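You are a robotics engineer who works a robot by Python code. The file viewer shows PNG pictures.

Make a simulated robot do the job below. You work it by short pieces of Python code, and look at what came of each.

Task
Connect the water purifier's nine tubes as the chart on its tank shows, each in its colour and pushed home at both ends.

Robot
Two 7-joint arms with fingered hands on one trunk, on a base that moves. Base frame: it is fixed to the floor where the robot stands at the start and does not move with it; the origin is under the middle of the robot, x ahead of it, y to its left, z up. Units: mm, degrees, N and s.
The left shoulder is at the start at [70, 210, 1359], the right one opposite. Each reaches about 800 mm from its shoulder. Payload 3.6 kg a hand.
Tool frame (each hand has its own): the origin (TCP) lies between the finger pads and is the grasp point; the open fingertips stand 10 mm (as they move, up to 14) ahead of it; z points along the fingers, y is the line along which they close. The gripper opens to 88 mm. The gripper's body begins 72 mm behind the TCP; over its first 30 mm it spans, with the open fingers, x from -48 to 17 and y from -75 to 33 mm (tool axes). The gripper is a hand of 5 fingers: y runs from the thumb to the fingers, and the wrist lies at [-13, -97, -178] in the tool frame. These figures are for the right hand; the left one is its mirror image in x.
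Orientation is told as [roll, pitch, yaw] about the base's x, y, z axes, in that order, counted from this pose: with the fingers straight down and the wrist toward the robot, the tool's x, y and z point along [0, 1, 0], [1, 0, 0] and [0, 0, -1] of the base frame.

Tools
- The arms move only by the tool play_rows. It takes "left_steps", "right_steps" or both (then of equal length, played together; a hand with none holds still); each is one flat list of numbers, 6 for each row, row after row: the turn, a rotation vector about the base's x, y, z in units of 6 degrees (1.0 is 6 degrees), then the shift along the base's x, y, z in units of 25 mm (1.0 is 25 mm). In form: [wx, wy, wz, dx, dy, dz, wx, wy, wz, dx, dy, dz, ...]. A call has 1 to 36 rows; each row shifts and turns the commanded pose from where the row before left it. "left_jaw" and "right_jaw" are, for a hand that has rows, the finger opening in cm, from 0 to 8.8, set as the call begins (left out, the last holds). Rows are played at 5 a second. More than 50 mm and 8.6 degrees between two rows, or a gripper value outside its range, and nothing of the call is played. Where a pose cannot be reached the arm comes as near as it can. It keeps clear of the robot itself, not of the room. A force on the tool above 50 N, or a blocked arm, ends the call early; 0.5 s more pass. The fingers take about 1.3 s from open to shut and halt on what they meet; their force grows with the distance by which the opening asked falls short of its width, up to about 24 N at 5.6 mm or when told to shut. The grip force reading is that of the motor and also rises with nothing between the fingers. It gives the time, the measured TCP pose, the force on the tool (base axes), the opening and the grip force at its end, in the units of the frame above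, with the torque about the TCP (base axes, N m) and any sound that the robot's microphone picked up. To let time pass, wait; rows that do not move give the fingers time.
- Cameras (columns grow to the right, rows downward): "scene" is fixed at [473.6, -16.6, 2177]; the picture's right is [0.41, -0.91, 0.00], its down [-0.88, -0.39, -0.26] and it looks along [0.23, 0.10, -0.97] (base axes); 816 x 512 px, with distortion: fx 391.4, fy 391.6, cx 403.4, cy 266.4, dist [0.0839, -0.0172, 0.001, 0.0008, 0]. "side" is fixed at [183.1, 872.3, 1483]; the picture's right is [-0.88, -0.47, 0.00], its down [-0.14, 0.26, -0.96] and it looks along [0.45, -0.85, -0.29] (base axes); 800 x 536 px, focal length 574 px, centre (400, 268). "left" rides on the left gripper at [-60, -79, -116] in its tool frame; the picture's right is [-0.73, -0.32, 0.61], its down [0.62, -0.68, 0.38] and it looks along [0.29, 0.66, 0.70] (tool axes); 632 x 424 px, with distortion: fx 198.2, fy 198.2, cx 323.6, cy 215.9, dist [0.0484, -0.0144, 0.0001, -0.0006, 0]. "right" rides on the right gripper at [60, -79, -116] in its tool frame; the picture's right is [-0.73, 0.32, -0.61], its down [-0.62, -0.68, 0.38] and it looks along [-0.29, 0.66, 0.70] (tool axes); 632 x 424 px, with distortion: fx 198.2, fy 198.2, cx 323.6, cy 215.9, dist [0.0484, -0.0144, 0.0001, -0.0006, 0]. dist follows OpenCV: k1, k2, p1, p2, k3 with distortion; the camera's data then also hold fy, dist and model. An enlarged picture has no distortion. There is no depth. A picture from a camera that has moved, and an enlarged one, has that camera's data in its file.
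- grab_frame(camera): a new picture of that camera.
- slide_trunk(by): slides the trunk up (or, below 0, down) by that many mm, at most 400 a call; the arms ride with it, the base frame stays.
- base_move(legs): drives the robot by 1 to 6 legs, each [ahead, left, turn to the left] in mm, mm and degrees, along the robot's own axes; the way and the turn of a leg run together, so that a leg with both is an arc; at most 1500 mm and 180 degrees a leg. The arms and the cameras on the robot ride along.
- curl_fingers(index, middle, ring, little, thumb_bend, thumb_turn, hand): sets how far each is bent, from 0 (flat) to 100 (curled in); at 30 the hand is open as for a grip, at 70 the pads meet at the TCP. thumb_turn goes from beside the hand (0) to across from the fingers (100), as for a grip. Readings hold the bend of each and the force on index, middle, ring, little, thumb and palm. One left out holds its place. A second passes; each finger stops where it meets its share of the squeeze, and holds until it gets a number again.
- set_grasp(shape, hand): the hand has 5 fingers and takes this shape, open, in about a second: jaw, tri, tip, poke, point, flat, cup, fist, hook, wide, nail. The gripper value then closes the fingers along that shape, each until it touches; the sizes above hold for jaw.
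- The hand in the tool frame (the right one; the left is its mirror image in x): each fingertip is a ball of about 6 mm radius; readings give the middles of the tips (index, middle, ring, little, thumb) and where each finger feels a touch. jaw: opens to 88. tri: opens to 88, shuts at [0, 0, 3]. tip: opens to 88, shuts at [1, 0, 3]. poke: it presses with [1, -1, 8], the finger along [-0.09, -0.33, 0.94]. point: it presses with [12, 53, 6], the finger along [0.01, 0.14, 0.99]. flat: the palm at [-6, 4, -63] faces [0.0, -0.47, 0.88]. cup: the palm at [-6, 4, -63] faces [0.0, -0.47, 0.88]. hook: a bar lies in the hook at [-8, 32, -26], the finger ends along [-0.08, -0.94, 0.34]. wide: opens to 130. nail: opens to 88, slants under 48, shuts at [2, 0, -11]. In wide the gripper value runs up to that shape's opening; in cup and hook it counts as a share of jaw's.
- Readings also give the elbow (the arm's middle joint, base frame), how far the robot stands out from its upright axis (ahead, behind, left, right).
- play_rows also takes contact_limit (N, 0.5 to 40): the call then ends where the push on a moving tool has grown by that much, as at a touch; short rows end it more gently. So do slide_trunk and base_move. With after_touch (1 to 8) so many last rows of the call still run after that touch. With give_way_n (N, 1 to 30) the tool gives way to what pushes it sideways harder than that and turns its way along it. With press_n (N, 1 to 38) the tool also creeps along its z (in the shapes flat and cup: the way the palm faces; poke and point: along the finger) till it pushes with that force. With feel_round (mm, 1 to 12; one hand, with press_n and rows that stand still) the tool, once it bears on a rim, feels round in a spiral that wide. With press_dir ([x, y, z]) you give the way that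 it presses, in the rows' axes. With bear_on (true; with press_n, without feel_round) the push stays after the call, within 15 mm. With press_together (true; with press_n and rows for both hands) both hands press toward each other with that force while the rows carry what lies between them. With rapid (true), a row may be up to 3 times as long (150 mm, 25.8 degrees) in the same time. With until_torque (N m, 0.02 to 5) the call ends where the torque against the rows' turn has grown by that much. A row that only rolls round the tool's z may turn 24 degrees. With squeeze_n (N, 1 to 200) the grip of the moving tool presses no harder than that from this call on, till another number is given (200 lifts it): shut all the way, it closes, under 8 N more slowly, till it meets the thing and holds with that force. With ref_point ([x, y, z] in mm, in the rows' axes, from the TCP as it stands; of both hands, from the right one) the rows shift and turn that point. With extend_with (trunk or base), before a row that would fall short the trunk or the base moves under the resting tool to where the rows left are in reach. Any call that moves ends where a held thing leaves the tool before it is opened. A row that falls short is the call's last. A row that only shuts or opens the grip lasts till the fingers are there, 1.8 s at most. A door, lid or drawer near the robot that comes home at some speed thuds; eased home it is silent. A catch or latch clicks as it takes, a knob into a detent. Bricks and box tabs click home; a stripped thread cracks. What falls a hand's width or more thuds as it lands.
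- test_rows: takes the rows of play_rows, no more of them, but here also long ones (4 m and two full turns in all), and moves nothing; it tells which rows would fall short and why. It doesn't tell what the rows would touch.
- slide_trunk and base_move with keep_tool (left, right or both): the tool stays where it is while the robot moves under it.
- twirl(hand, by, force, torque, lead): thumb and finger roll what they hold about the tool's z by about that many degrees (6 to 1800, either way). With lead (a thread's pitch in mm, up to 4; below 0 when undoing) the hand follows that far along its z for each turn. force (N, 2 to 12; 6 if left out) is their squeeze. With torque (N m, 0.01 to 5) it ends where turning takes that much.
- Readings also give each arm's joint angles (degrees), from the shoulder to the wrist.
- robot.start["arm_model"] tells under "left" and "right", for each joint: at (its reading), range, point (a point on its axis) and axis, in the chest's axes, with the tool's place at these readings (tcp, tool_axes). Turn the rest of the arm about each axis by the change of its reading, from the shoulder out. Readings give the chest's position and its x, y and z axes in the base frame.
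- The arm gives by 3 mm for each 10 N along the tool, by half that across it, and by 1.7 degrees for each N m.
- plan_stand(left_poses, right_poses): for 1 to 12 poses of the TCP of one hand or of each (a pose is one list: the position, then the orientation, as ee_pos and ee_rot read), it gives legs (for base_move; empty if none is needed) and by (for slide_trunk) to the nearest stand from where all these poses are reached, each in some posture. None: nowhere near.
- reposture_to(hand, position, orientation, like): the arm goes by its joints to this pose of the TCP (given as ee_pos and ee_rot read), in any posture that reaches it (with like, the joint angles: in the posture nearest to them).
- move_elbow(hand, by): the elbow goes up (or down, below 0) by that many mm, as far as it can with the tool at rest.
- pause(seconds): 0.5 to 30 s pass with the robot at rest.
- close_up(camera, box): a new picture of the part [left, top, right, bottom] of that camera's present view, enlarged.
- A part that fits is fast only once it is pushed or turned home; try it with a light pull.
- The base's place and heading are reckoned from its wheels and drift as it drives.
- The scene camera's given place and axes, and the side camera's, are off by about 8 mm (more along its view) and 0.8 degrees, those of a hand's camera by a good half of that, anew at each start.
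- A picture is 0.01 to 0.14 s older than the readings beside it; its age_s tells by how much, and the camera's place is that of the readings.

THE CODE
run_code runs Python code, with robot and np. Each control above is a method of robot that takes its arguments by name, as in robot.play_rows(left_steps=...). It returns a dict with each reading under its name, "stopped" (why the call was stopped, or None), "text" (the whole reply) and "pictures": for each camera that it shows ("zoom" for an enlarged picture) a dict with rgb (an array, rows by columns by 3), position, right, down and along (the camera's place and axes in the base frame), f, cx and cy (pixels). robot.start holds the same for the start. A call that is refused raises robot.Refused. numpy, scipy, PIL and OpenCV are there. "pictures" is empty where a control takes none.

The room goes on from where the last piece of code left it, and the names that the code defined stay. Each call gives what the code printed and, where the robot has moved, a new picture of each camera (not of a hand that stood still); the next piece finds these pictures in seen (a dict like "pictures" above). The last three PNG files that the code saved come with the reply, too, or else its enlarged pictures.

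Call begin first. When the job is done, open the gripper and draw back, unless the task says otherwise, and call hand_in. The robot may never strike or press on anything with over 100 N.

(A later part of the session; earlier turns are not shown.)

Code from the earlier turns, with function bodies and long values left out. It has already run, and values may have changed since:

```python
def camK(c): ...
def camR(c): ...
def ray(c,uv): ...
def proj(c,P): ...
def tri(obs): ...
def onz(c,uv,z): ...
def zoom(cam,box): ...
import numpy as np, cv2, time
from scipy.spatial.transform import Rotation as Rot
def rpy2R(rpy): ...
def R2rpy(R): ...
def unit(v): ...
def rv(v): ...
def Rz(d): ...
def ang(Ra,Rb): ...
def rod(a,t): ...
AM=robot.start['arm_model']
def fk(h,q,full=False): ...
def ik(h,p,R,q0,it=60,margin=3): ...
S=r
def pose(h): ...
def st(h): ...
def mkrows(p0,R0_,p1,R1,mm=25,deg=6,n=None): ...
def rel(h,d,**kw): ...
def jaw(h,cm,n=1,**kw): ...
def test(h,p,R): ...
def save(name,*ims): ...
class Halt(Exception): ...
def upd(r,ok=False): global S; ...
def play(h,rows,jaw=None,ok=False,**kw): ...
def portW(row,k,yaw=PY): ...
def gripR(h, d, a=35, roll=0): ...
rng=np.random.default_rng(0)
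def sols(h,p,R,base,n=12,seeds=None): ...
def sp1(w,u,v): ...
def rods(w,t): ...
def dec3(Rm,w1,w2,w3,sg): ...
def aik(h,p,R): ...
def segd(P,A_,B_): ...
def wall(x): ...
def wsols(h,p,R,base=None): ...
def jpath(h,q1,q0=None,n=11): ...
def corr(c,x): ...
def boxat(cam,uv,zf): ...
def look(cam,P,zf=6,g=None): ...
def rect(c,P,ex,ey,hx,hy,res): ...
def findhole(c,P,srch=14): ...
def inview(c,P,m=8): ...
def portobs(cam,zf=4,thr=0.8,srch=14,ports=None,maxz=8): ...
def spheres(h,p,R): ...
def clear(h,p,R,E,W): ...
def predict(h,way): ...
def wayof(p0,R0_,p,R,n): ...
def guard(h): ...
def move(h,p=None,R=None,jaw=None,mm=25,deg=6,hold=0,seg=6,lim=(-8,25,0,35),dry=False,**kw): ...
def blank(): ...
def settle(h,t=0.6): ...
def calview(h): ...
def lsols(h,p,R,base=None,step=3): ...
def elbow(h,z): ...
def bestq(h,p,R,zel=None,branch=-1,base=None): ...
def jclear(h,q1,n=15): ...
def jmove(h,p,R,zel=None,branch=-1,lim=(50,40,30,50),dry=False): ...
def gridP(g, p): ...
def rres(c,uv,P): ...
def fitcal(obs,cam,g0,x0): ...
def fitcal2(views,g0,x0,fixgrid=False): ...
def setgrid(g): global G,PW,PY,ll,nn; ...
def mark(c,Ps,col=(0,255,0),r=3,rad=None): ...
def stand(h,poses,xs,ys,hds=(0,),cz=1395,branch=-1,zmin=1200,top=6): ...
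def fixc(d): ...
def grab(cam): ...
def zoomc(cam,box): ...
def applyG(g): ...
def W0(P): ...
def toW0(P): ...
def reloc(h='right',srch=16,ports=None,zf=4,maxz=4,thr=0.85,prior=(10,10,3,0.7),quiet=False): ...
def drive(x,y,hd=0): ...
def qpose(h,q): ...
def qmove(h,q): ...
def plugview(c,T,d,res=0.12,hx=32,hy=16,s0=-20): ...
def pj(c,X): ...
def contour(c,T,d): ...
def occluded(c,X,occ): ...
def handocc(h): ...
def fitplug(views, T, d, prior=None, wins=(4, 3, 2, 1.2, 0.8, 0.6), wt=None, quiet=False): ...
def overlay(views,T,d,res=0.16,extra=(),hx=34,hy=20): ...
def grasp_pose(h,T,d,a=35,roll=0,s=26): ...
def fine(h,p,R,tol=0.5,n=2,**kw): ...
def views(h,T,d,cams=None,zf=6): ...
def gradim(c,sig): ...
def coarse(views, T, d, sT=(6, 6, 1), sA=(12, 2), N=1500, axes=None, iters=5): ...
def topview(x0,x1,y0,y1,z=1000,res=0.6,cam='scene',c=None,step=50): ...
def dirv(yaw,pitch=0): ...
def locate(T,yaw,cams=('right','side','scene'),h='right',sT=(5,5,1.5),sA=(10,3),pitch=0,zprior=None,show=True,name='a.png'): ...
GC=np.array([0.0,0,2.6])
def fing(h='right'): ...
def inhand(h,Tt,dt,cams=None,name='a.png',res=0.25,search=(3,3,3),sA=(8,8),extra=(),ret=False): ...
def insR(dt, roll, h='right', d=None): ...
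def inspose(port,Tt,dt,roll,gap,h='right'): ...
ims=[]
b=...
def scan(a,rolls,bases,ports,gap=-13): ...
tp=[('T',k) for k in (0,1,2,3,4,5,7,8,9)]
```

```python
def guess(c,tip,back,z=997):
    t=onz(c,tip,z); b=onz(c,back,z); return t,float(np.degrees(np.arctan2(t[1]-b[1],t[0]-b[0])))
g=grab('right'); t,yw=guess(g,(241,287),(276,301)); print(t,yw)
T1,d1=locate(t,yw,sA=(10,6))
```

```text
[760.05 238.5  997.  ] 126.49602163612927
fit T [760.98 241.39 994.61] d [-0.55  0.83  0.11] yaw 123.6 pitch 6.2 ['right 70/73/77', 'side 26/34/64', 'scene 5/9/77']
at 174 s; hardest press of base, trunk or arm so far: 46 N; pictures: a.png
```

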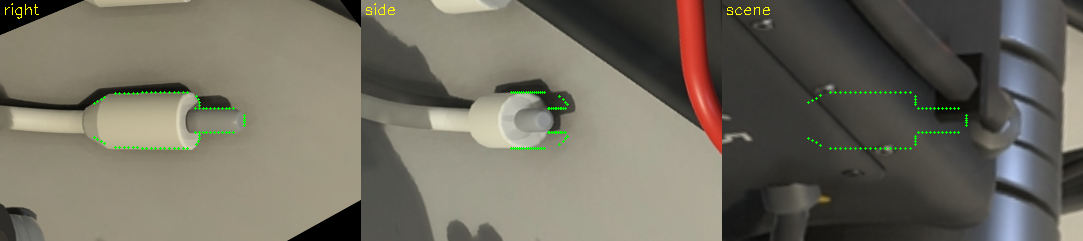

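```python
ZT=988.7; ZY=993.9
def handocc(h):
    p,R=pose(h); ft=np.array(S[h+'_fingertips']); sx=1 if h=='right' else -1; o=[]
    segs=[(ft[4],np.array([ft[4][0],ft[4][1]-6,-10]),7.3),(np.array([ft[4][0],ft[4][1]-6,-10]),np.array([2*sx,ft[4][1]*0.6-18,-36]),8.5),(np.array([2*sx,ft[4][1]*0.6-18,-36]),np.array([3*sx,-32,-70]),14)]
    for i in ((0,1) if S[h+'_shape'] in ('tri','jaw') else (0,)):
        a=np.array([ft[i][0],ft[i][1]+7,-9]); b=np.array([ft[i][0],ft[i][1]*0.6+24,-28]); segs+=[(ft[i],a,6.8),(a,b,7.5),(b,np.array([ft[i][0],30,-68]),8)]
    for a,b,r in segs:
        for t in np.linspace(0,1,5): o.append((p+R@(a+(b-a)*t),r))
    for c,r in [((-13,5,-80),28),((-13,-30,-100),32),((-13,-60,-130),42),((-13,-97,-178),50)]: o.append((p+R@(np.array(c)*[sx,1,1]),r))
    E=np.array(S[h+'_elbow']); W=p+R@np.array([-13*sx,-97,-178]); Sh=np.array(S['chest position'])+np.array(S['chest axes']).T@AM[h]['P'][1]
    for t in np.linspace(0,1,9): o+=[(E+(W-E)*t,42),(E+(Sh-E)*t,55)]
    return o
def restprior(zs): return lambda T_,d_:[(T_[2]-d_[2]*24-7*np.sqrt(1-d_[2]**2)-11*np.sqrt(d_[2]**2+1e-5)-zs)/0.15,d_[2]/0.15]
def locate(T,yaw,zs=None,cams=('right','side','scene'),h='right',sT=(5,5,0.4),sA=(10,5),pitch=0,show=True,name='a.png',more=(),ret=False):
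    T=np.array(T,float); d=dirv(yaw,pitch); v=list(more)+views(h,T,d,cams)
    if sT is not None: T,d=coarse(v,T,d,sT,sA)
    T,d=fitplug(v,T,d,None if zs is None else restprior(zs),wins=(2,1.2,0.8,0.6))
    if show: save(name,overlay(v,T,d,res=0.3,hx=45,hy=30))
    return (T,d,v) if ret else (T,d)
def yp(d): return float(np.degrees(np.arctan2(d[1],d[0]))),float(np.degrees(np.arcsin(d[2])))
T1,d1,v=locate(t,yw,ZT,ret=True)
pg,Rg=grasp_pose('right',T1,dirv(yp(d1)[0]),17,-3,23)
move('right',pg+[0,0,40]-dirv(yp(d1)[0])*25,Rg,seg=12); settle('right'); st('right')
T1,d1=locate(T1,*yp(d1)[:1],ZT,pitch=yp(d1)[1],sT=None,more=v[:1])
```

```text
fit T [ 759.04  241.5  1000.84] d [-0.56  0.81  0.15] yaw 124.5 pitch 8.6 ['right 75/75/77', 'side 8/48/64', 'scene 0/0/77']
right t 175.7 p [785.2, 200.4, 1042.7] rot [16.8, -2.6, 34.5] F [-0.5, -0.1, -0.5] M [-0.04, 0.01, 0.01] open 23.2 grip 0.1 
   q [99.8, 28.7, -145.8, 88.0, 39.7, 5.3, 85.9] elbow [579.4, -35.8, 1422.0]
fit T [ 759.21  239.92 1004.05] d [-0.55  0.8   0.25] yaw 124.5 pitch 14.4 ['right 35/61/77', 'right 29/42/77', 'side 32/48/64', 'scene 38/62/77']
at 176 s; hardest press of base, trunk or arm so far: 46 N; pictures: scene, right, side, a.png
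```

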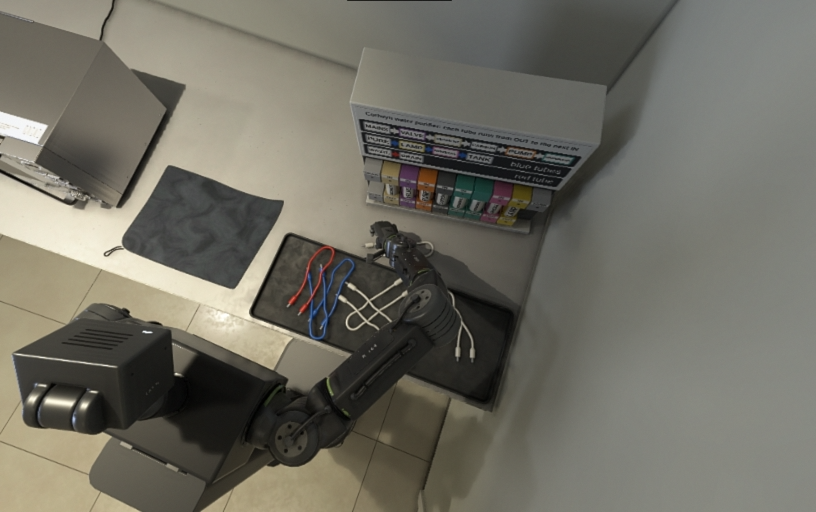

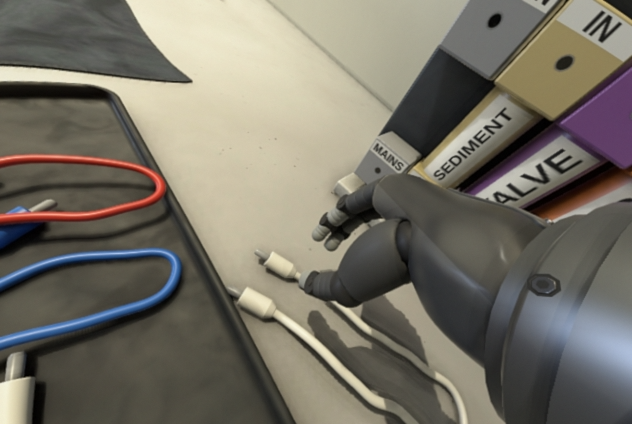

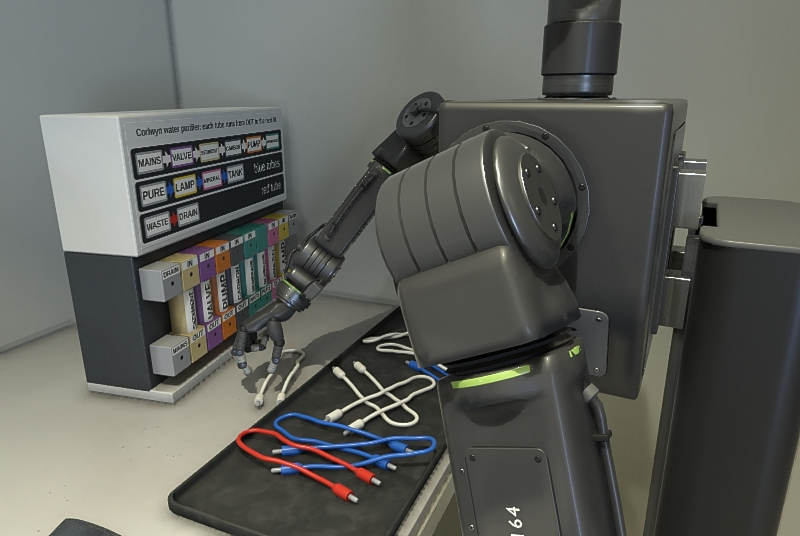

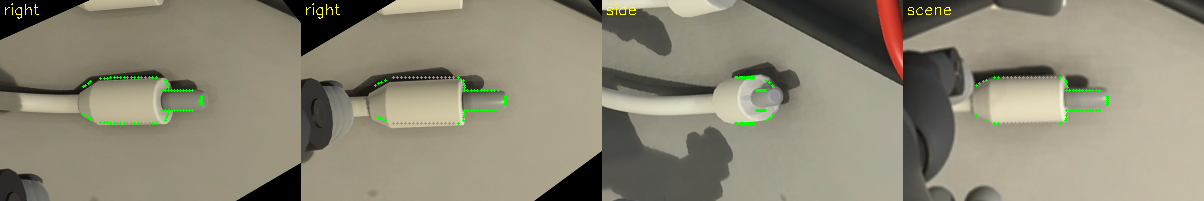

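```python
yw=yp(d1)[0]; C=T1-d1*23.5; Rg=gripR('right',dirv(yw),17,-3); pg=C-Rg@GC
move('right',pg+[0,0,14],Rg,mm=12); settle('right'); e=pg+[0,0,14]-pose('right')[0]; print(e)
play('right',[[0,0,0,e[0]/25*0.7,e[1]/25*0.7,-6/25]]+[[0,0,0,0,0,-1.5/25]]*9,contact_limit=3,ok=True); st('right'); fing()
print('centre above plug axis',(pose('right')[0]+pose('right')[1]@GC-C))
v=views('right',T1,d1); save('b.png',overlay(v,T1,d1,res=0.25,hx=45,hy=35))
play('right',[[0]*6]*6,0,squeeze_n=16,press_n=3,press_dir=[0,0,-1]); st('right'); fing()
p,R=pose('right'); Tt=R.T@(T1-p); dt=R.T@d1
rel('right',[0,0,24],mm=8); settle('right'); fing()
Tt,dt=inhand('right',Tt,dt,sA=(12,8))
```

```text
[ 0.34 -0.13  0.58]
  >> stopped in row 9 (right hand): the force on the tool changed by as much as was asked; the commanded pose now lies on the row's line, as far along as the tool got
right t 179.9 p [772.0, 221.7, 1000.9] rot [16.8, -2.9, 34.5] F [0.5, 0.5, 1.0] M [-0.02, 0.04, -0.01] open 25.2 grip 0.0 
   q [89.4, 29.9, -136.8, 85.8, 37.3, 0.0, 81.5] elbow [577.9, -34.4, 1375.1]
  tips [[6.2, 18.2, 3.8], [-6.5, 19.5, 2.7], [0.2, -20.7, 3.5]] touch [] f [0.0, 0.0, 0.1, 0.0, 0.3, 0.0] open 25.2 grip 0.0 t 179.9
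centre above plug axis [-0.44  1.22  0.22]
right t 182.1 p [771.7, 222.0, 1000.6] rot [16.8, -3.1, 34.5] F [-0.7, 0.0, 2.1] M [0.03, 0.0, -0.02] open 6.6 grip 16.1 
   q [89.1, 29.8, -136.6, 85.6, 37.2, 0.0, 81.4] elbow [578.6, -34.9, 1374.4]
  tips [[9.8, 6.8, 4.1], [-6.7, 9.9, 3.2], [-1.3, -12.4, 2.8]] touch [[9.1, 3.8, 4.9], [-8.1, 6.8, 4.5], [-0.4, -9.2, 4.6]] f [8.0, 8.6, 0.0, 0.0, 16.3, 0.0] open 6.6 grip 16.1 t 182.1
  tips [[8.0, 8.0, 3.6], [-6.7, 9.9, 3.2], [0.4, -12.3, 2.9]] touch [[8.2, 6.2, 5.5], [-7.7, 6.2, 2.7], [0.1, -8.6, 2.6]] f [9.2, 5.6, 0.1, 0.0, 14.7, 0.1] open 6.4 grip 16.3 t 183.8
fit T [ 762.94  228.52 1030.58] d [-0.66  0.75  0.04] yaw 131.2 pitch 2.3 ['right 30/34/77', 'side 11/18/64', 'scene 16/19/77']
  in hand: tip [12.31 -3.1  -2.7 ] a 14.2 skew -6.5 s 10.1 off [ 2.06 -0.28 -8.31]
at 184 s; hardest press of base, trunk or arm so far: 46 N; pictures: scene, right, side, b.png, a.png
```

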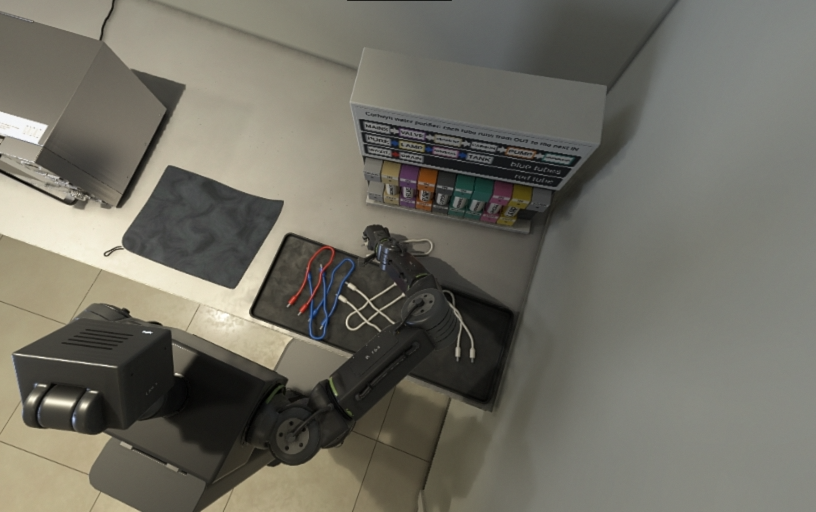

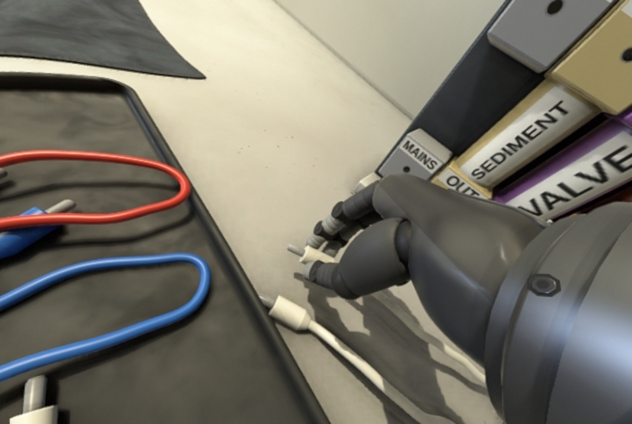

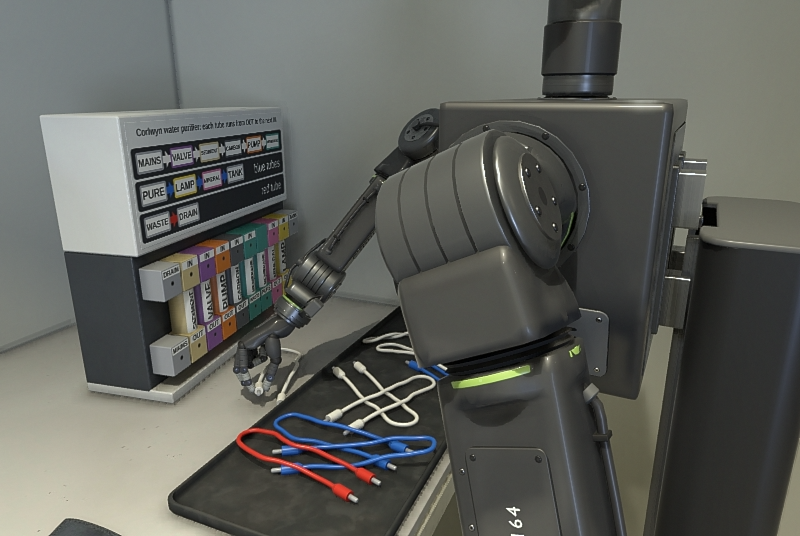

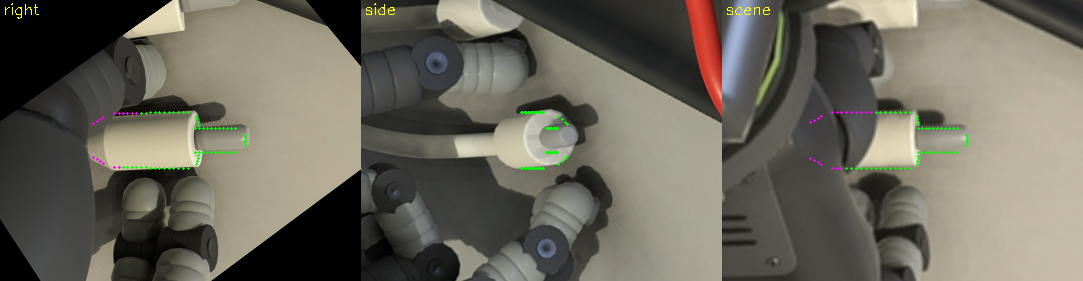

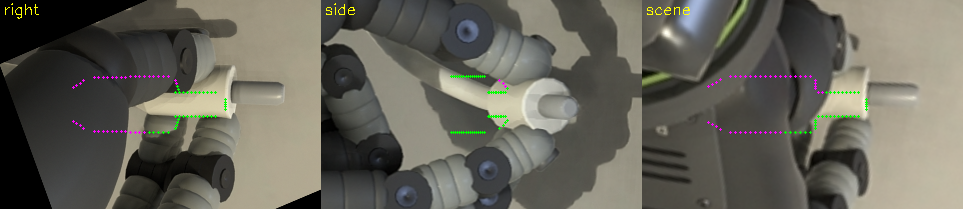

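```python
def coarse(views,T,d,sT=(6,6,1),sA=(12,2),N=1500,axes=None,iters=5):
    d=unit(d); C0=T-d*22; A=np.eye(3) if axes is None else np.array(axes); e1=A[2]; e2=unit(np.cross(d,e1))
    mu=np.zeros(5); sg=np.r_[sT,np.radians(sA)]; sg0=sg.copy(); cache={}
    for it in range(iters):
        blur=[0.9,0.7,0.5,0.4,0.3,0.3][it]
        x=np.clip(mu+rng.standard_normal((N,5))*sg,-2.5*sg0,2.5*sg0); x[0]=mu
        Rr=Rot.from_rotvec(x[:,3:4]*e1+x[:,4:5]*e2).as_matrix(); Cn=C0+x[:,:3]@A; sc_=np.zeros(N)
        Rm=rv(mu[3]*e1+mu[4]*e2); dm=Rm@d; Cm=C0+mu[:3]@A
        for vi,(c,occ) in enumerate(views):
            pxmm=c['f']/(camR(c)[2]@(C0-c['position'])); gx,gy=gradim(c,max(0.8,blur*pxmm))
            X,Tn,K=contour(c,Cm+dm*22,dm); k=~occluded(c,X,occ)
            if k.sum()<5: continue
            Xl=(X[k]-Cm)@Rm; Tl=Tn[k]@Rm
            XX=Cn[:,None]+np.einsum('nij,kj->nki',Rr,Xl); uv=pj(c,XX); tt=pj(c,XX+0.1*np.einsum('nij,kj->nki',Rr,Tl))-uv; tt/=np.linalg.norm(tt,axis=-1,keepdims=True)
            H,W=gx.shape[:2]; u=np.clip(uv[...,0].round().astype(int),0,W-1); v=np.clip(uv[...,1].round().astype(int),0,H-1)
            ins=(uv[...,0]>0)&(uv[...,0]<W-1)&(uv[...,1]>0)&(uv[...,1]<H-1)
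            gn=np.linalg.norm(-gx[v,u]*tt[...,1:2]+gy[v,u]*tt[...,0:1],axis=-1); gt=np.linalg.norm(gx[v,u]*tt[...,0:1]+gy[v,u]*tt[...,1:2],axis=-1)
            g=np.maximum(gn-2*gt,0)*max(0.8,blur*pxmm); sc_+=(ins*g/(g+8)*np.where(K[k]>=3,1.5,1)).sum(1)
        sc_-=0.6*((x/sg0)**2).sum(1)
        o=np.argsort(-sc_)[:max(8,N//100)]; mu=x[o[0]]; sg=np.maximum(np.sqrt(((x[o]-mu)**2).mean(0))*0.8,sg0*0.06)
    dm=rv(mu[3]*e1+mu[4]*e2)@d; return C0+mu[:3]@A+dm*22,dm
def nom(a,s=23,h=1.5): 
    dt=np.array([np.cos(np.radians(a)),0,np.sin(np.radians(a))]); return GC+dt*s+h*np.array([-dt[2],0,dt[0]]),dt
Tt,dt,i1=inhand('right',*nom(10),search=(2,2,1.5),sA=(8,5),ret=True)
for dd in ([10,-40,25],[-10,40,-15],[10,-40,25],[-10,40,-25]):
    rel('right',dd,mm=15); fing()
Tt,dt,i2=inhand('right',Tt,dt,search=(2,2,1.5),sA=(8,5),ret=True); save('a.png',np.vstack([i1,i2]))
```

```text
fit T [ 755.59  238.12 1025.39] d [-0.67  0.72  0.19] yaw 132.8 pitch 10.8 ['right 33/34/77', 'side 17/23/64', 'scene 17/19/77']
  in hand: tip [22.38 -3.96  5.72] a 5.5 skew -7.5 s 22.1 off [0.03 0.6  0.46]
  tips [[8.0, 8.0, 3.6], [-6.7, 9.9, 3.2], [0.4, -12.3, 2.9]] touch [[7.9, 5.5, 4.9], [-7.1, 6.1, 4.3], [-0.4, -8.6, 3.8]] f [9.3, 5.5, 0.0, 0.0, 14.6, 0.1] open 6.4 grip 15.7 t 185.1
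  tips [[8.0, 8.0, 3.6], [-6.7, 9.9, 3.2], [0.1, -11.9, 3.3]] touch [[7.5, 5.2, 5.0], [-8.4, 5.7, 3.6], [0.6, -7.9, 4.7]] f [9.1, 5.4, 0.0, 0.0, 14.5, 0.0] open 6.4 grip 15.9 t 186.2
  tips [[6.2, 8.3, 3.9], [-7.2, 8.9, 3.2], [0.4, -12.3, 2.0]] touch [[5.6, 4.7, 5.0], [-8.4, 5.9, 4.1], [-0.8, -8.2, 2.5]] f [8.2, 6.4, 0.0, 0.1, 14.3, 0.0] open 6.4 grip 15.7 t 187.7
  tips [[6.2, 8.3, 3.9], [-8.0, 10.0, 2.5], [-1.4, -12.1, 2.6]] touch [[4.8, 4.5, 5.6], [-7.9, 6.3, 2.7], [-0.3, -8.1, 3.3]] f [9.0, 5.8, 0.0, 0.0, 14.3, 0.0] open 6.4 grip 16.1 t 189.2
fit T [ 755.52  238.21 1028.85] d [-0.65  0.76  0.03] yaw 130.8 pitch 1.9 ['right 25/29/77', 'side 30/32/64', 'scene 27/30/77']
  in hand: tip [19.85 -3.61 11.18] a 14.6 skew -6.1 s 22.5 off [-0.66  0.24  2.64]
at 189 s; hardest press of base, trunk or arm so far: 46 N; pictures: scene, right, side, a.png
```

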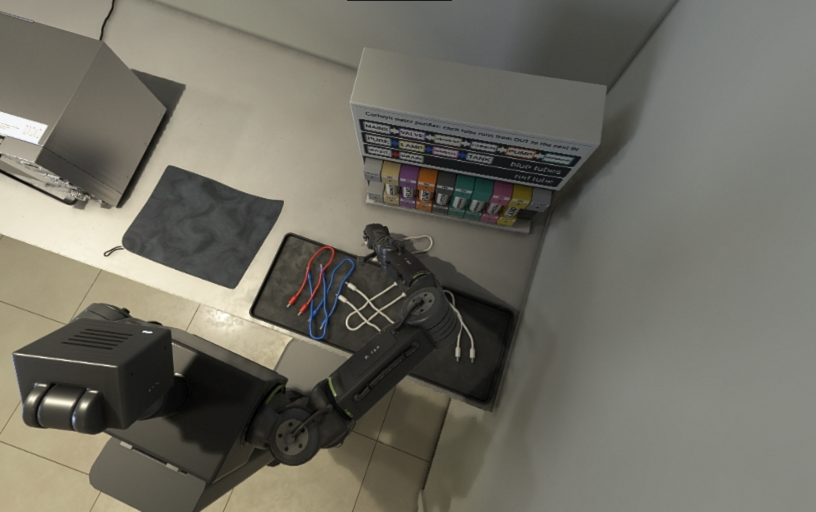

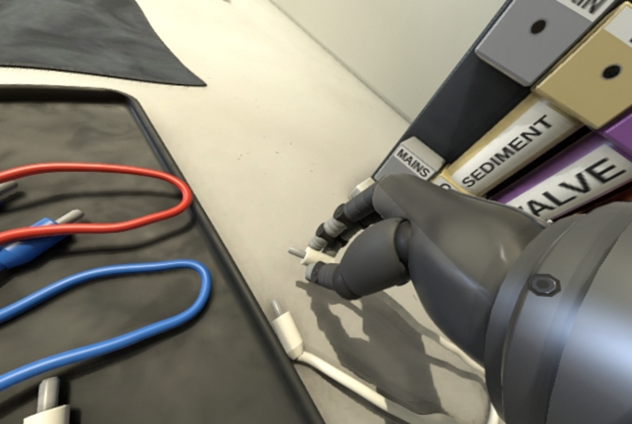

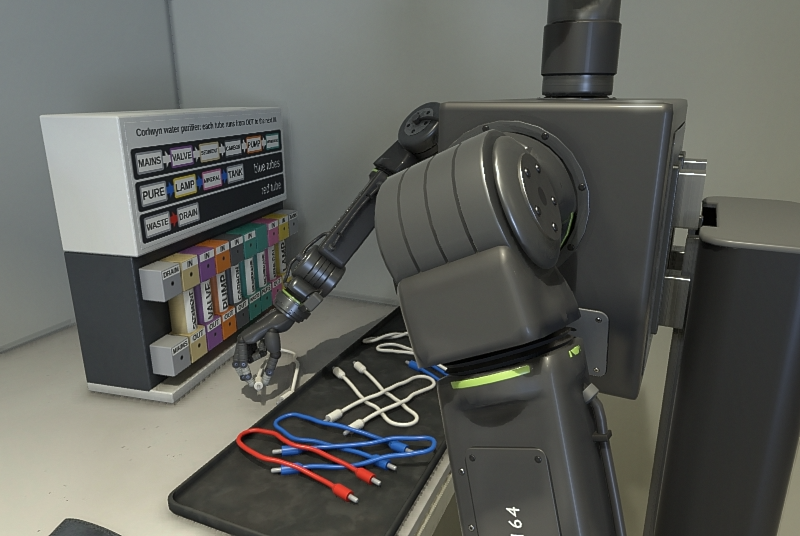

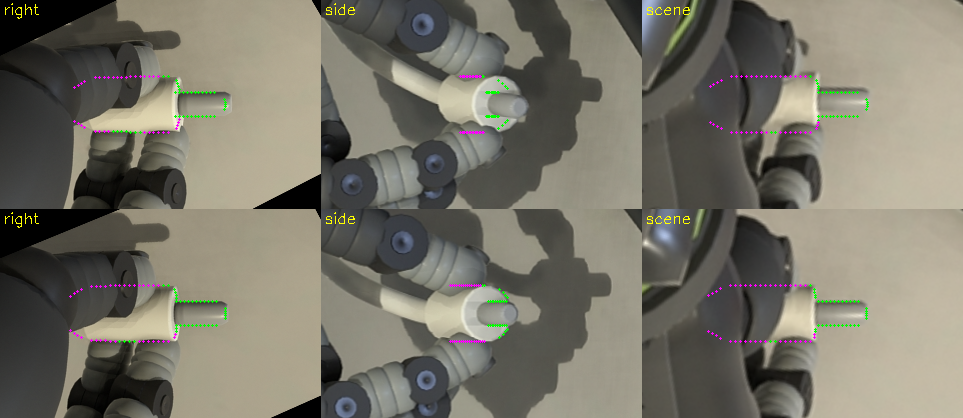

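```python
def meas(tag):
    global Tt,dt
    print(tag,'t',S['time'],'grip',S['right_grasp_force']); Tt,dt,im=inhand('right',Tt,dt,search=(1,1,1),sA=(4,3),ret=True,name=None); return im
ims=[]
settle('right',5); ims.append(meas('pause 16N'))
play('right',[[0]*6]*2,0,squeeze_n=5); fing(); ims.append(meas('to 5N'))
for dd in ([10,-40,25],[-10,40,-15],[10,-40,25],[-10,40,-35]): rel('right',dd,mm=15)
fing(); ims.append(meas('moves 5N'))
save('a.png',np.vstack(ims))
```

```text
pause 16N t 194.2 grip 15.7
fit T [ 755.04  240.87 1030.22] d [-0.61  0.79  0.07] yaw 127.5 pitch 3.8 ['right 24/27/77', 'side 29/31/64', 'scene 30/34/77']
  in hand: tip [22.63 -2.18 10.66] a 12.9 skew -2.8 s 22.2 off [-0.49  0.43  2.22]
  tips [[7.3, 9.3, 4.3], [-8.9, 9.8, 2.7], [2.6, -12.4, 3.6]] touch [[6.9, 6.4, 5.3], [-7.7, 4.5, 3.3], [0.9, -8.3, 4.3]] f [4.5, 2.1, 0.0, 0.0, 6.1, 0.1] open 7.9 grip 5.7 t 195.2
to 5N t 195.2 grip 5.7
fit T [ 756.54  241.33 1030.22] d [-0.56  0.82  0.08] yaw 124.1 pitch 4.8 ['right 31/35/77', 'side 30/32/64', 'scene 28/33/77']
  in hand: tip [22.08 -0.75 10.58] a 12.0 skew 0.7 s 22.2 off [-0.52  0.41  2.42]
  tips [[7.9, 8.5, 3.6], [-7.8, 11.0, 2.4], [0.0, -13.2, 3.1]] touch [[7.4, 5.6, 4.9], [-7.7, 5.2, 2.4], [0.0, -8.3, 4.8]] f [3.3, 1.8, 0.1, 0.1, 5.2, 0.0] open 6.7 grip 4.7 t 200.5
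moves 5N t 200.5 grip 4.7
fit T [ 755.41  239.06 1028.28] d [-0.66  0.74  0.11] yaw 131.5 pitch 6.4 ['right 29/32/77', 'side 28/33/64', 'scene 32/35/77']
  in hand: tip [20.53 -4.35 11.63] a 10.0 skew -6.6 s 21.8 off [-0.86 -0.12  4.82]
at 201 s; hardest press of base, trunk or arm so far: 46 N; pictures: scene, side, a.png
```

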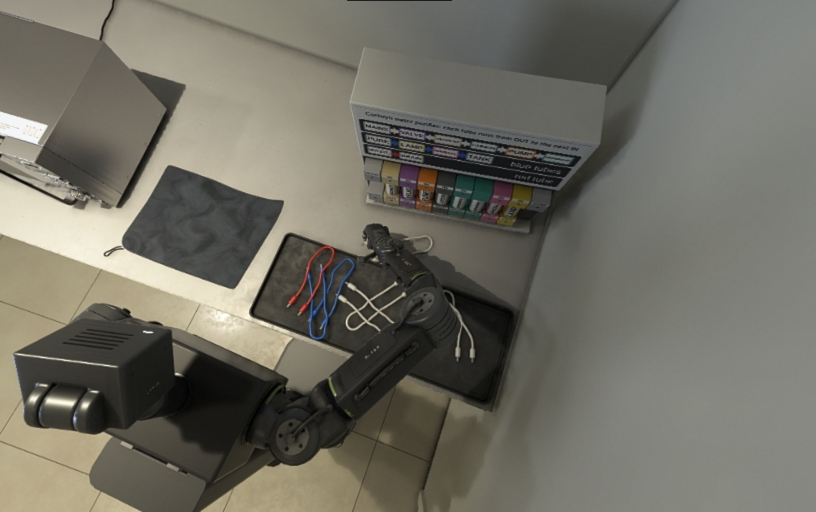

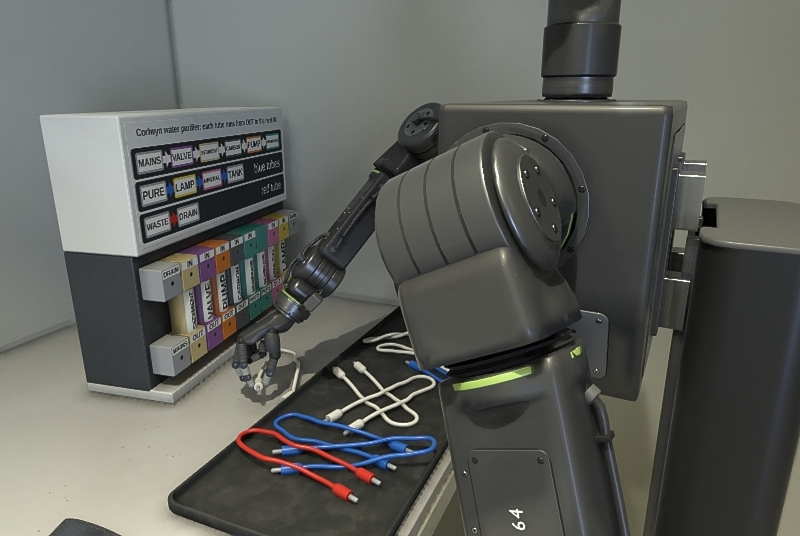

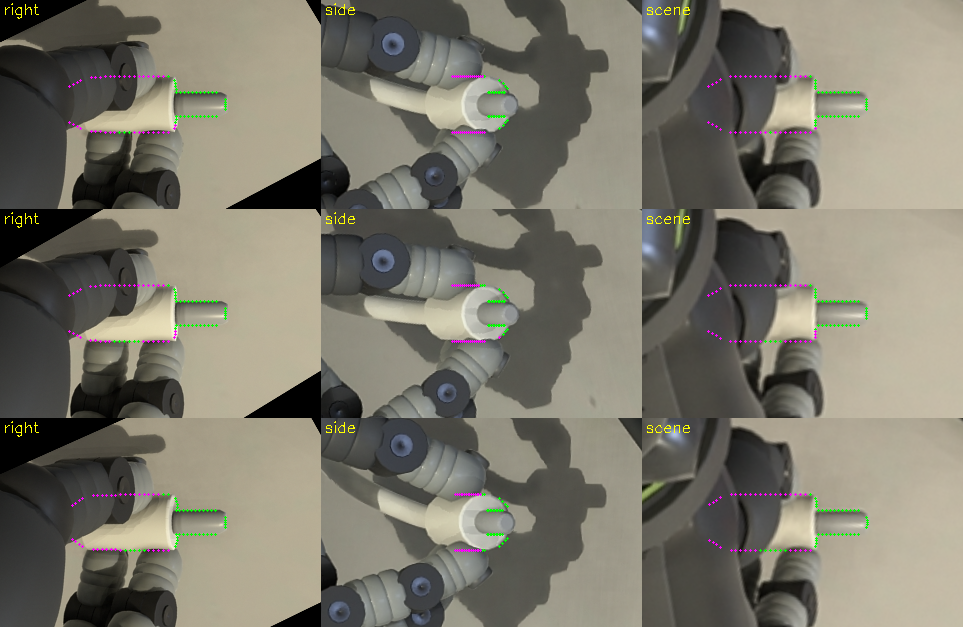

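```python
ims=[]
settle('right',2); ims.append(meas('pause'))
play('right',[[0]*6]*20); ims.append(meas('still rows'))
play('right',[[0,0,0,0,0.6/25,0]]*10+[[0,0,0,0,-0.6/25,0]]*10); ims.append(meas('slow rows')); fing()
save('a.png',np.vstack(ims))
```

```text
pause t 202.6 grip 5.0
fit T [ 755.58  239.09 1028.46] d [-0.64  0.76  0.07] yaw 130.1 pitch 4.0 ['right 29/30/77', 'side 32/33/64', 'scene 28/36/77']
  in hand: tip [20.8  -4.28 11.94] a 12.5 skew -5.4 s 22.3 off [-0.95 -0.45  4.09]
still rows t 206.6 grip 5.1
fit T [ 755.53  238.99 1028.61] d [-0.65  0.75  0.09] yaw 131.0 pitch 5.2 ['right 31/32/77', 'side 28/33/64', 'scene 31/36/77']
  in hand: tip [20.84 -4.45 11.79] a 11.2 skew -6.2 s 22.3 off [-0.91 -0.31  4.44]
slow rows t 210.9 grip 4.8
fit T [ 754.75  238.8  1027.9 ] d [-0.65  0.76 -0.01] yaw 130.2 pitch -0.5 ['right 15/18/77', 'side 30/30/64', 'scene 24/29/77']
  in hand: tip [20.15 -4.31 12.43] a 17.0 skew -5.7 s 22.1 off [-0.94 -0.37  2.94]
  tips [[7.9, 8.5, 3.6], [-7.8, 11.0, 2.4], [0.0, -13.2, 3.1]] touch [[6.6, 5.6, 5.2], [-8.4, 5.9, 3.6], [-0.3, -7.5, 3.9]] f [3.3, 1.8, 0.0, 0.1, 5.1, 0.1] open 6.7 grip 4.8 t 210.9
at 211 s; hardest press of base, trunk or arm so far: 46 N; pictures: scene, side, a.png
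```

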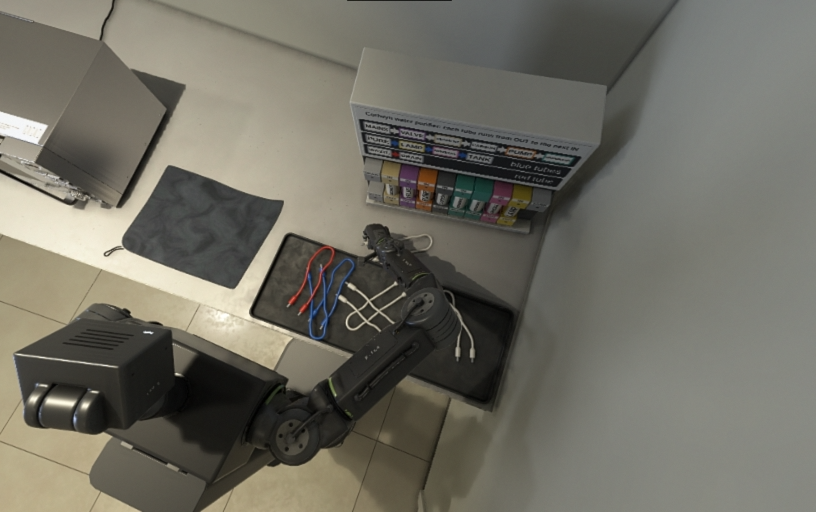

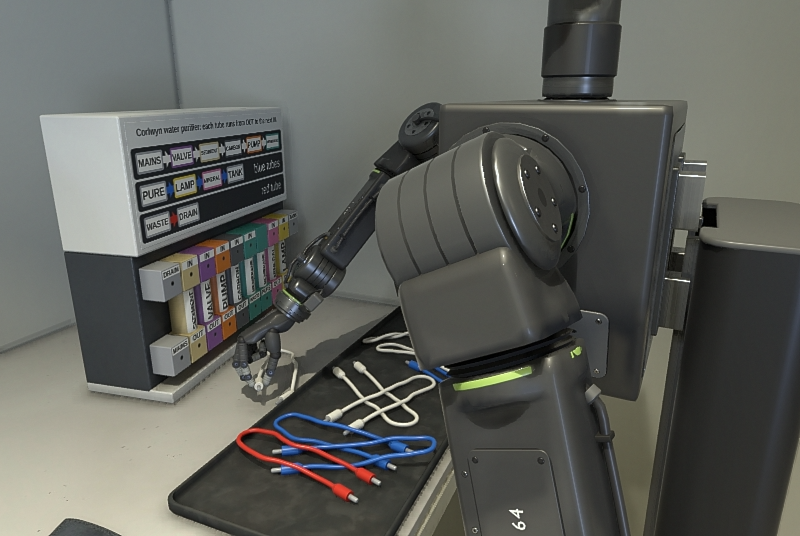

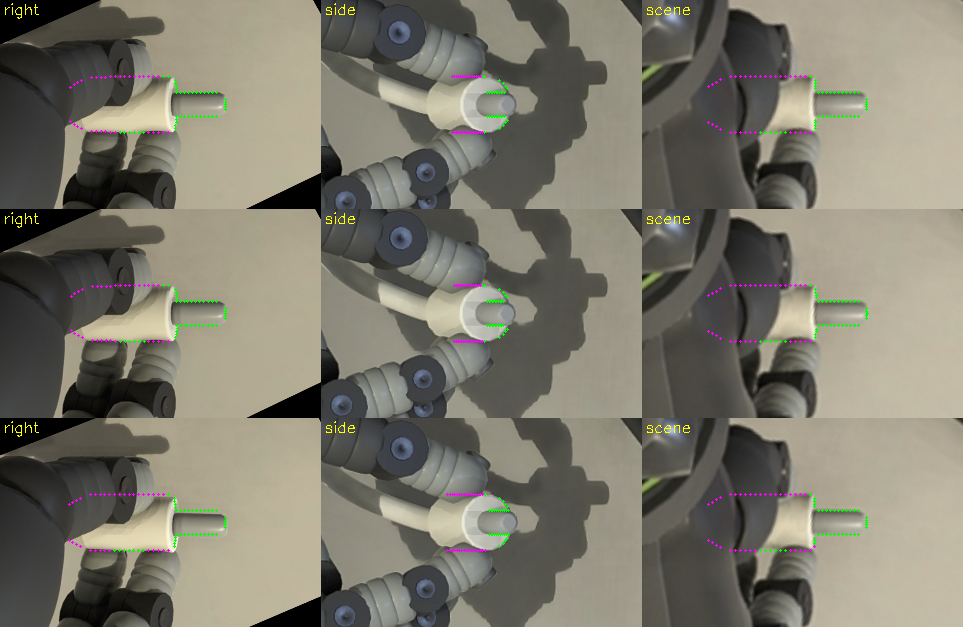

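```python
a=topview(660,800,260,500,z=999,res=0.3,step=20); 
zs_=look('side',[712,380,998],6); b=topview(660,800,260,500,z=999,res=0.3,c=zs_,step=20)
zh=look('right',[720,300,998],2.5); c=topview(660,800,200,440,z=999,res=0.3,c=zh,step=20)
save('a.png',a,b); save('b.png',c,zs_)
```

```text
at 211 s; hardest press of base, trunk or arm so far: 46 N; pictures: a.png, b.png
```

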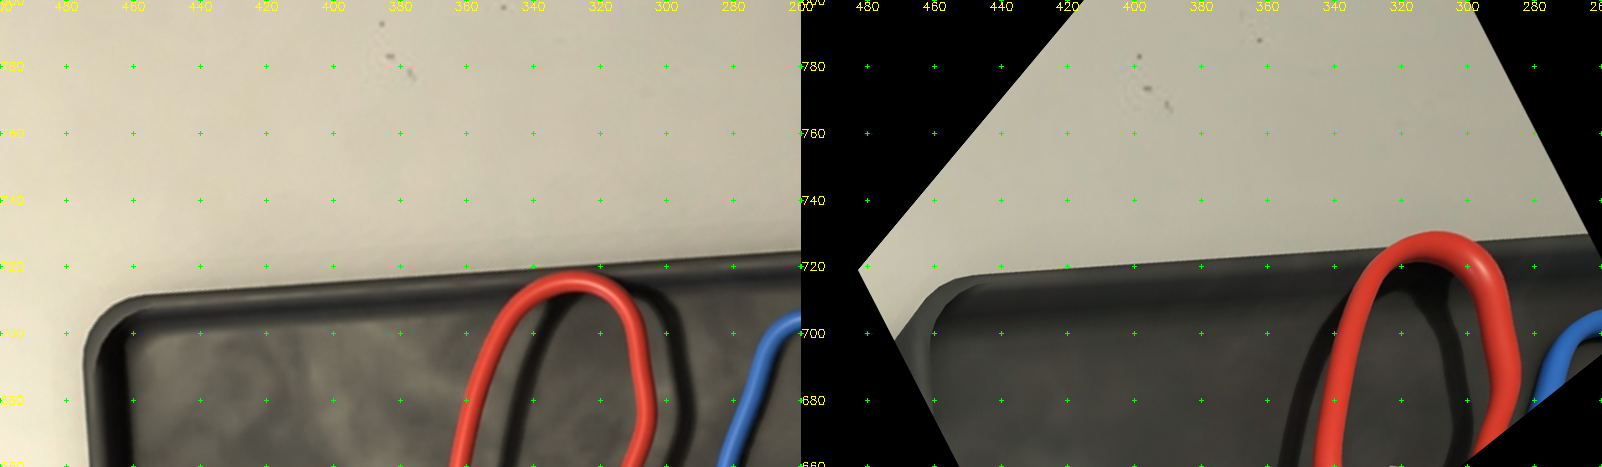

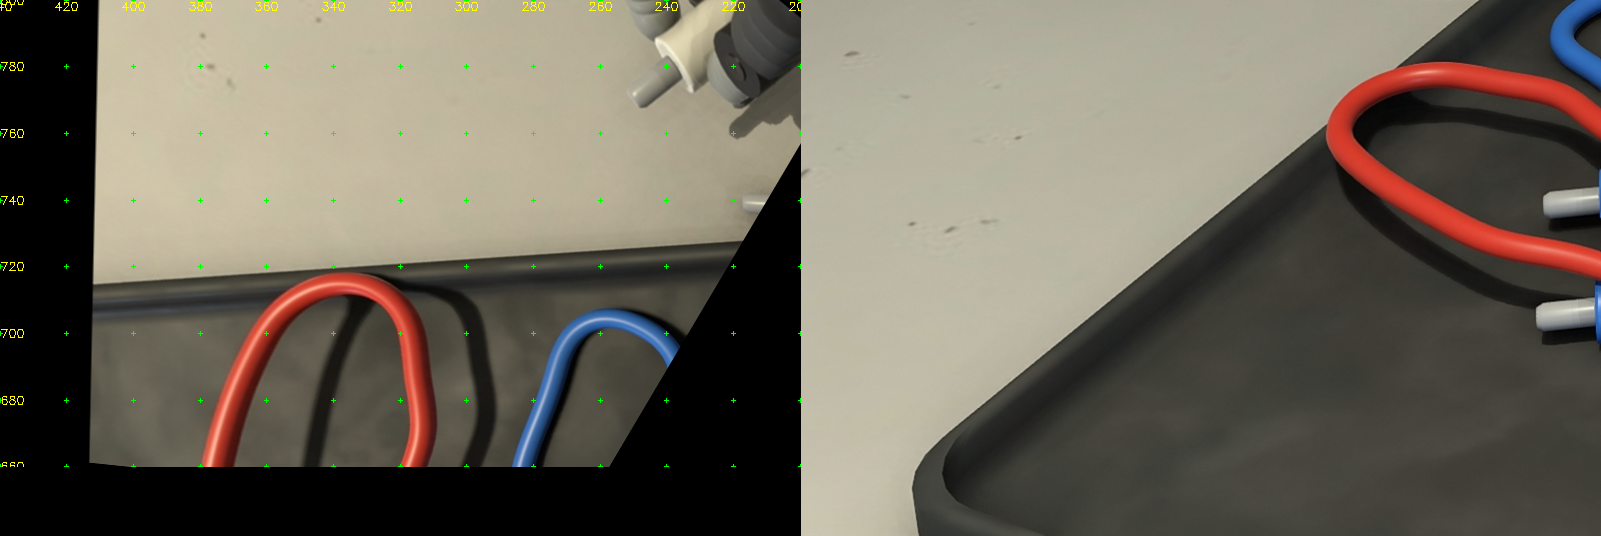

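```python
upd(robot.set_grasp(shape='tri',hand='left'))
print(S['left_fingertips'])
for b,tb in [(50,40),(60,46),(66,50),(70,54),(74,58),(78,50),(82,46),(86,42),(90,38)]:
    upd(robot.curl_fingers(hand='left',index=b,middle=b,ring=100,little=100,thumb_bend=tb,thumb_turn=100)); upd(robot.pause(seconds=0.5))
    print(b,tb,[S['left_fingertips'][i] for i in (0,1,4)],S['left_bend'],S['left_shape'])
```

```text
[[-6.4, 50.2, 2.4], [7.4, 44.1, 3.5], [21.4, -6.0, -46.4], [31.1, -6.8, -52.5], [0.3, -50.2, 1.1]]
50 40 [[-4.6, 28.3, 3.0], [8.7, 27.9, 2.8], [0.1, -39.6, 2.9]] [50.0, 50.0, 100.0, 100.0, 39.0, 99.0] fingers
60 46 [[-5.2, 16.7, 3.1], [8.2, 17.3, 3.7], [0.2, -33.2, 3.1]] [60.0, 60.0, 100.0, 100.0, 45.0, 99.0] fingers
66 50 [[-5.0, 10.1, 2.7], [8.7, 10.2, 3.3], [0.1, -28.6, 2.4]] [66.0, 66.0, 100.0, 100.0, 53.0, 100.0] fingers
70 54 [[-5.4, 6.7, 3.4], [9.3, 6.7, 2.9], [-0.2, -25.7, 3.1]] [70.0, 70.0, 100.0, 100.0, 55.0, 100.0] fingers
74 58 [[-3.9, -2.6, -1.4], [8.4, -1.0, -1.6], [-0.3, -22.2, 2.8]] [74.0, 74.0, 100.0, 100.0, 59.0, 100.0] fingers
78 50 [[-4.3, -7.5, -7.6], [9.6, -6.0, -9.7], [0.6, -28.3, 2.3]] [78.0, 78.0, 100.0, 100.0, 55.0, 100.0] fingers
82 46 [[-4.1, -12.1, -16.6], [8.6, -10.7, -16.6], [-0.2, -32.8, 2.7]] [82.0, 82.0, 100.0, 100.0, 39.0, 100.0] fingers
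86 42 [[-4.6, -12.8, -22.6], [7.7, -11.8, -25.4], [0.1, -37.3, 2.9]] [86.0, 86.0, 100.0, 100.0, 38.0, 100.0] fingers
90 38 [[-3.6, -12.2, -32.0], [8.3, -12.1, -33.2], [-0.1, -42.5, 2.9]] [90.0, 90.0, 100.0, 100.0, 35.0, 100.0] fingers
at 225 s; hardest press of base, trunk or arm so far: 46 N; pictures: scene, left, side
```

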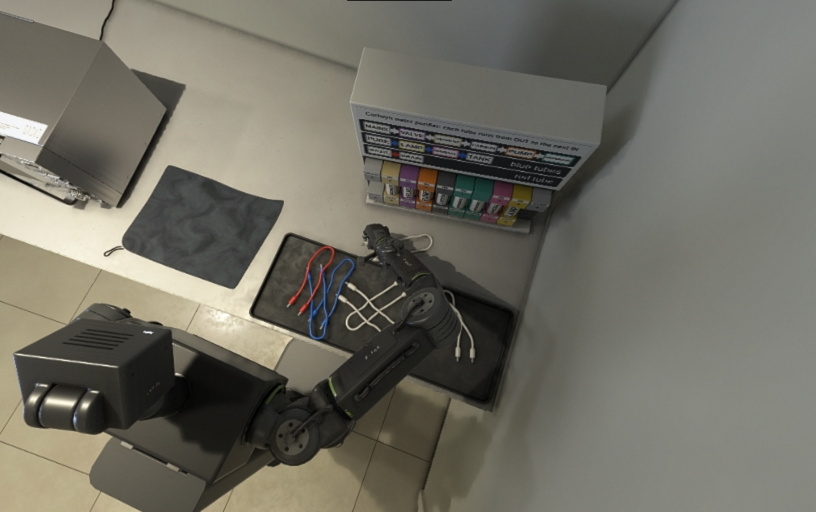

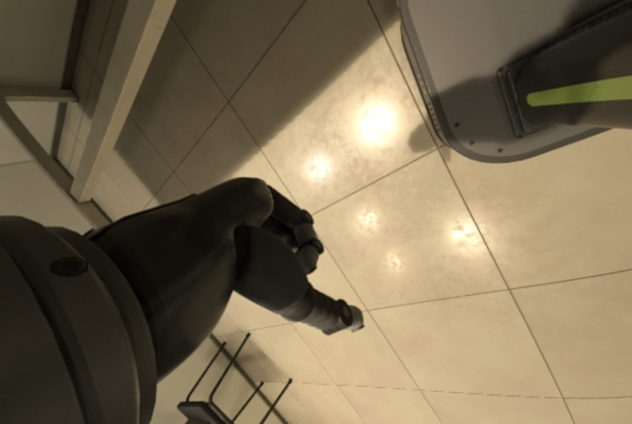

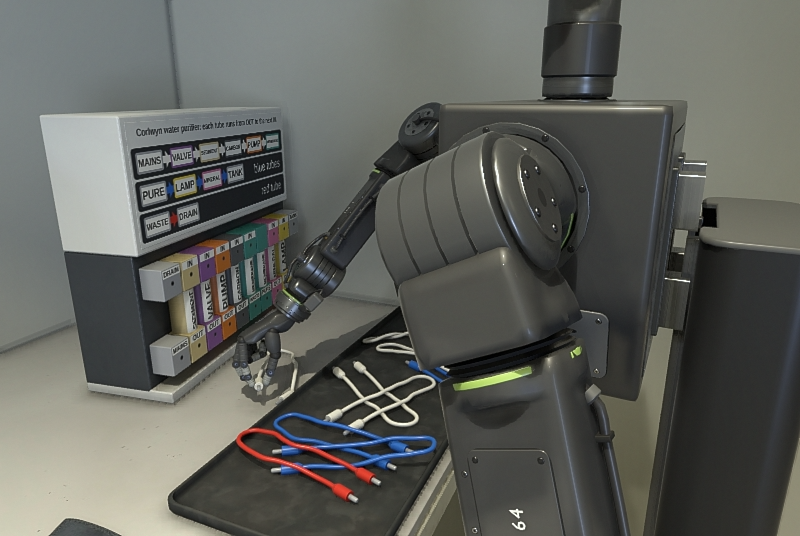

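```python
p,R=pose('right'); move('right',[800,225,1012],R,mm=10)
play('right',[[0,0,0,0,0,-2/25]]*8,contact_limit=2.5,ok=True); st('right')
jaw('right',2.6,n=3,squeeze_n=10); rel('right',[0,0,50])
def curl(h='right',**kw): return upd(robot.curl_fingers(hand=h,**kw))
curl(index=74,middle=78,ring=100,little=100,thumb_bend=42,thumb_turn=100); settle('right',1.0); print(S['right_fingertips'],S['right_bend'])
p,R=pose('right'); a=look('side',p+[0,0,15],6); b=look('right',p+[0,0,0],3.5); save('a.png',a,b)
```

```text
>> stopped in row 7 (right hand): the force on the tool changed by as much as was asked; the commanded pose now lies on the row's line, as far along as the tool got
right t 228.4 p [801.1, 222.8, 1002.0] rot [16.8, -3.0, 34.5] F [-1.2, 0.7, 0.5] M [0.01, 0.01, 0.04] open 6.8 grip 5.4 
   q [89.9, 25.1, -139.4, 77.7, 20.4, 5.5, 102.5] elbow [589.9, -14.8, 1374.6]
[[3.8, -2.3, -1.5], [-8.5, -6.3, -10.0], [-20.8, -8.6, -51.8], [-30.8, -8.0, -56.5], [0.2, -38.8, 2.7]] [74.0, 78.0, 100.0, 100.0, 45.0, 99.0]
at 233 s; hardest press of base, trunk or arm so far: 46 N; pictures: scene, right, side, a.png
```

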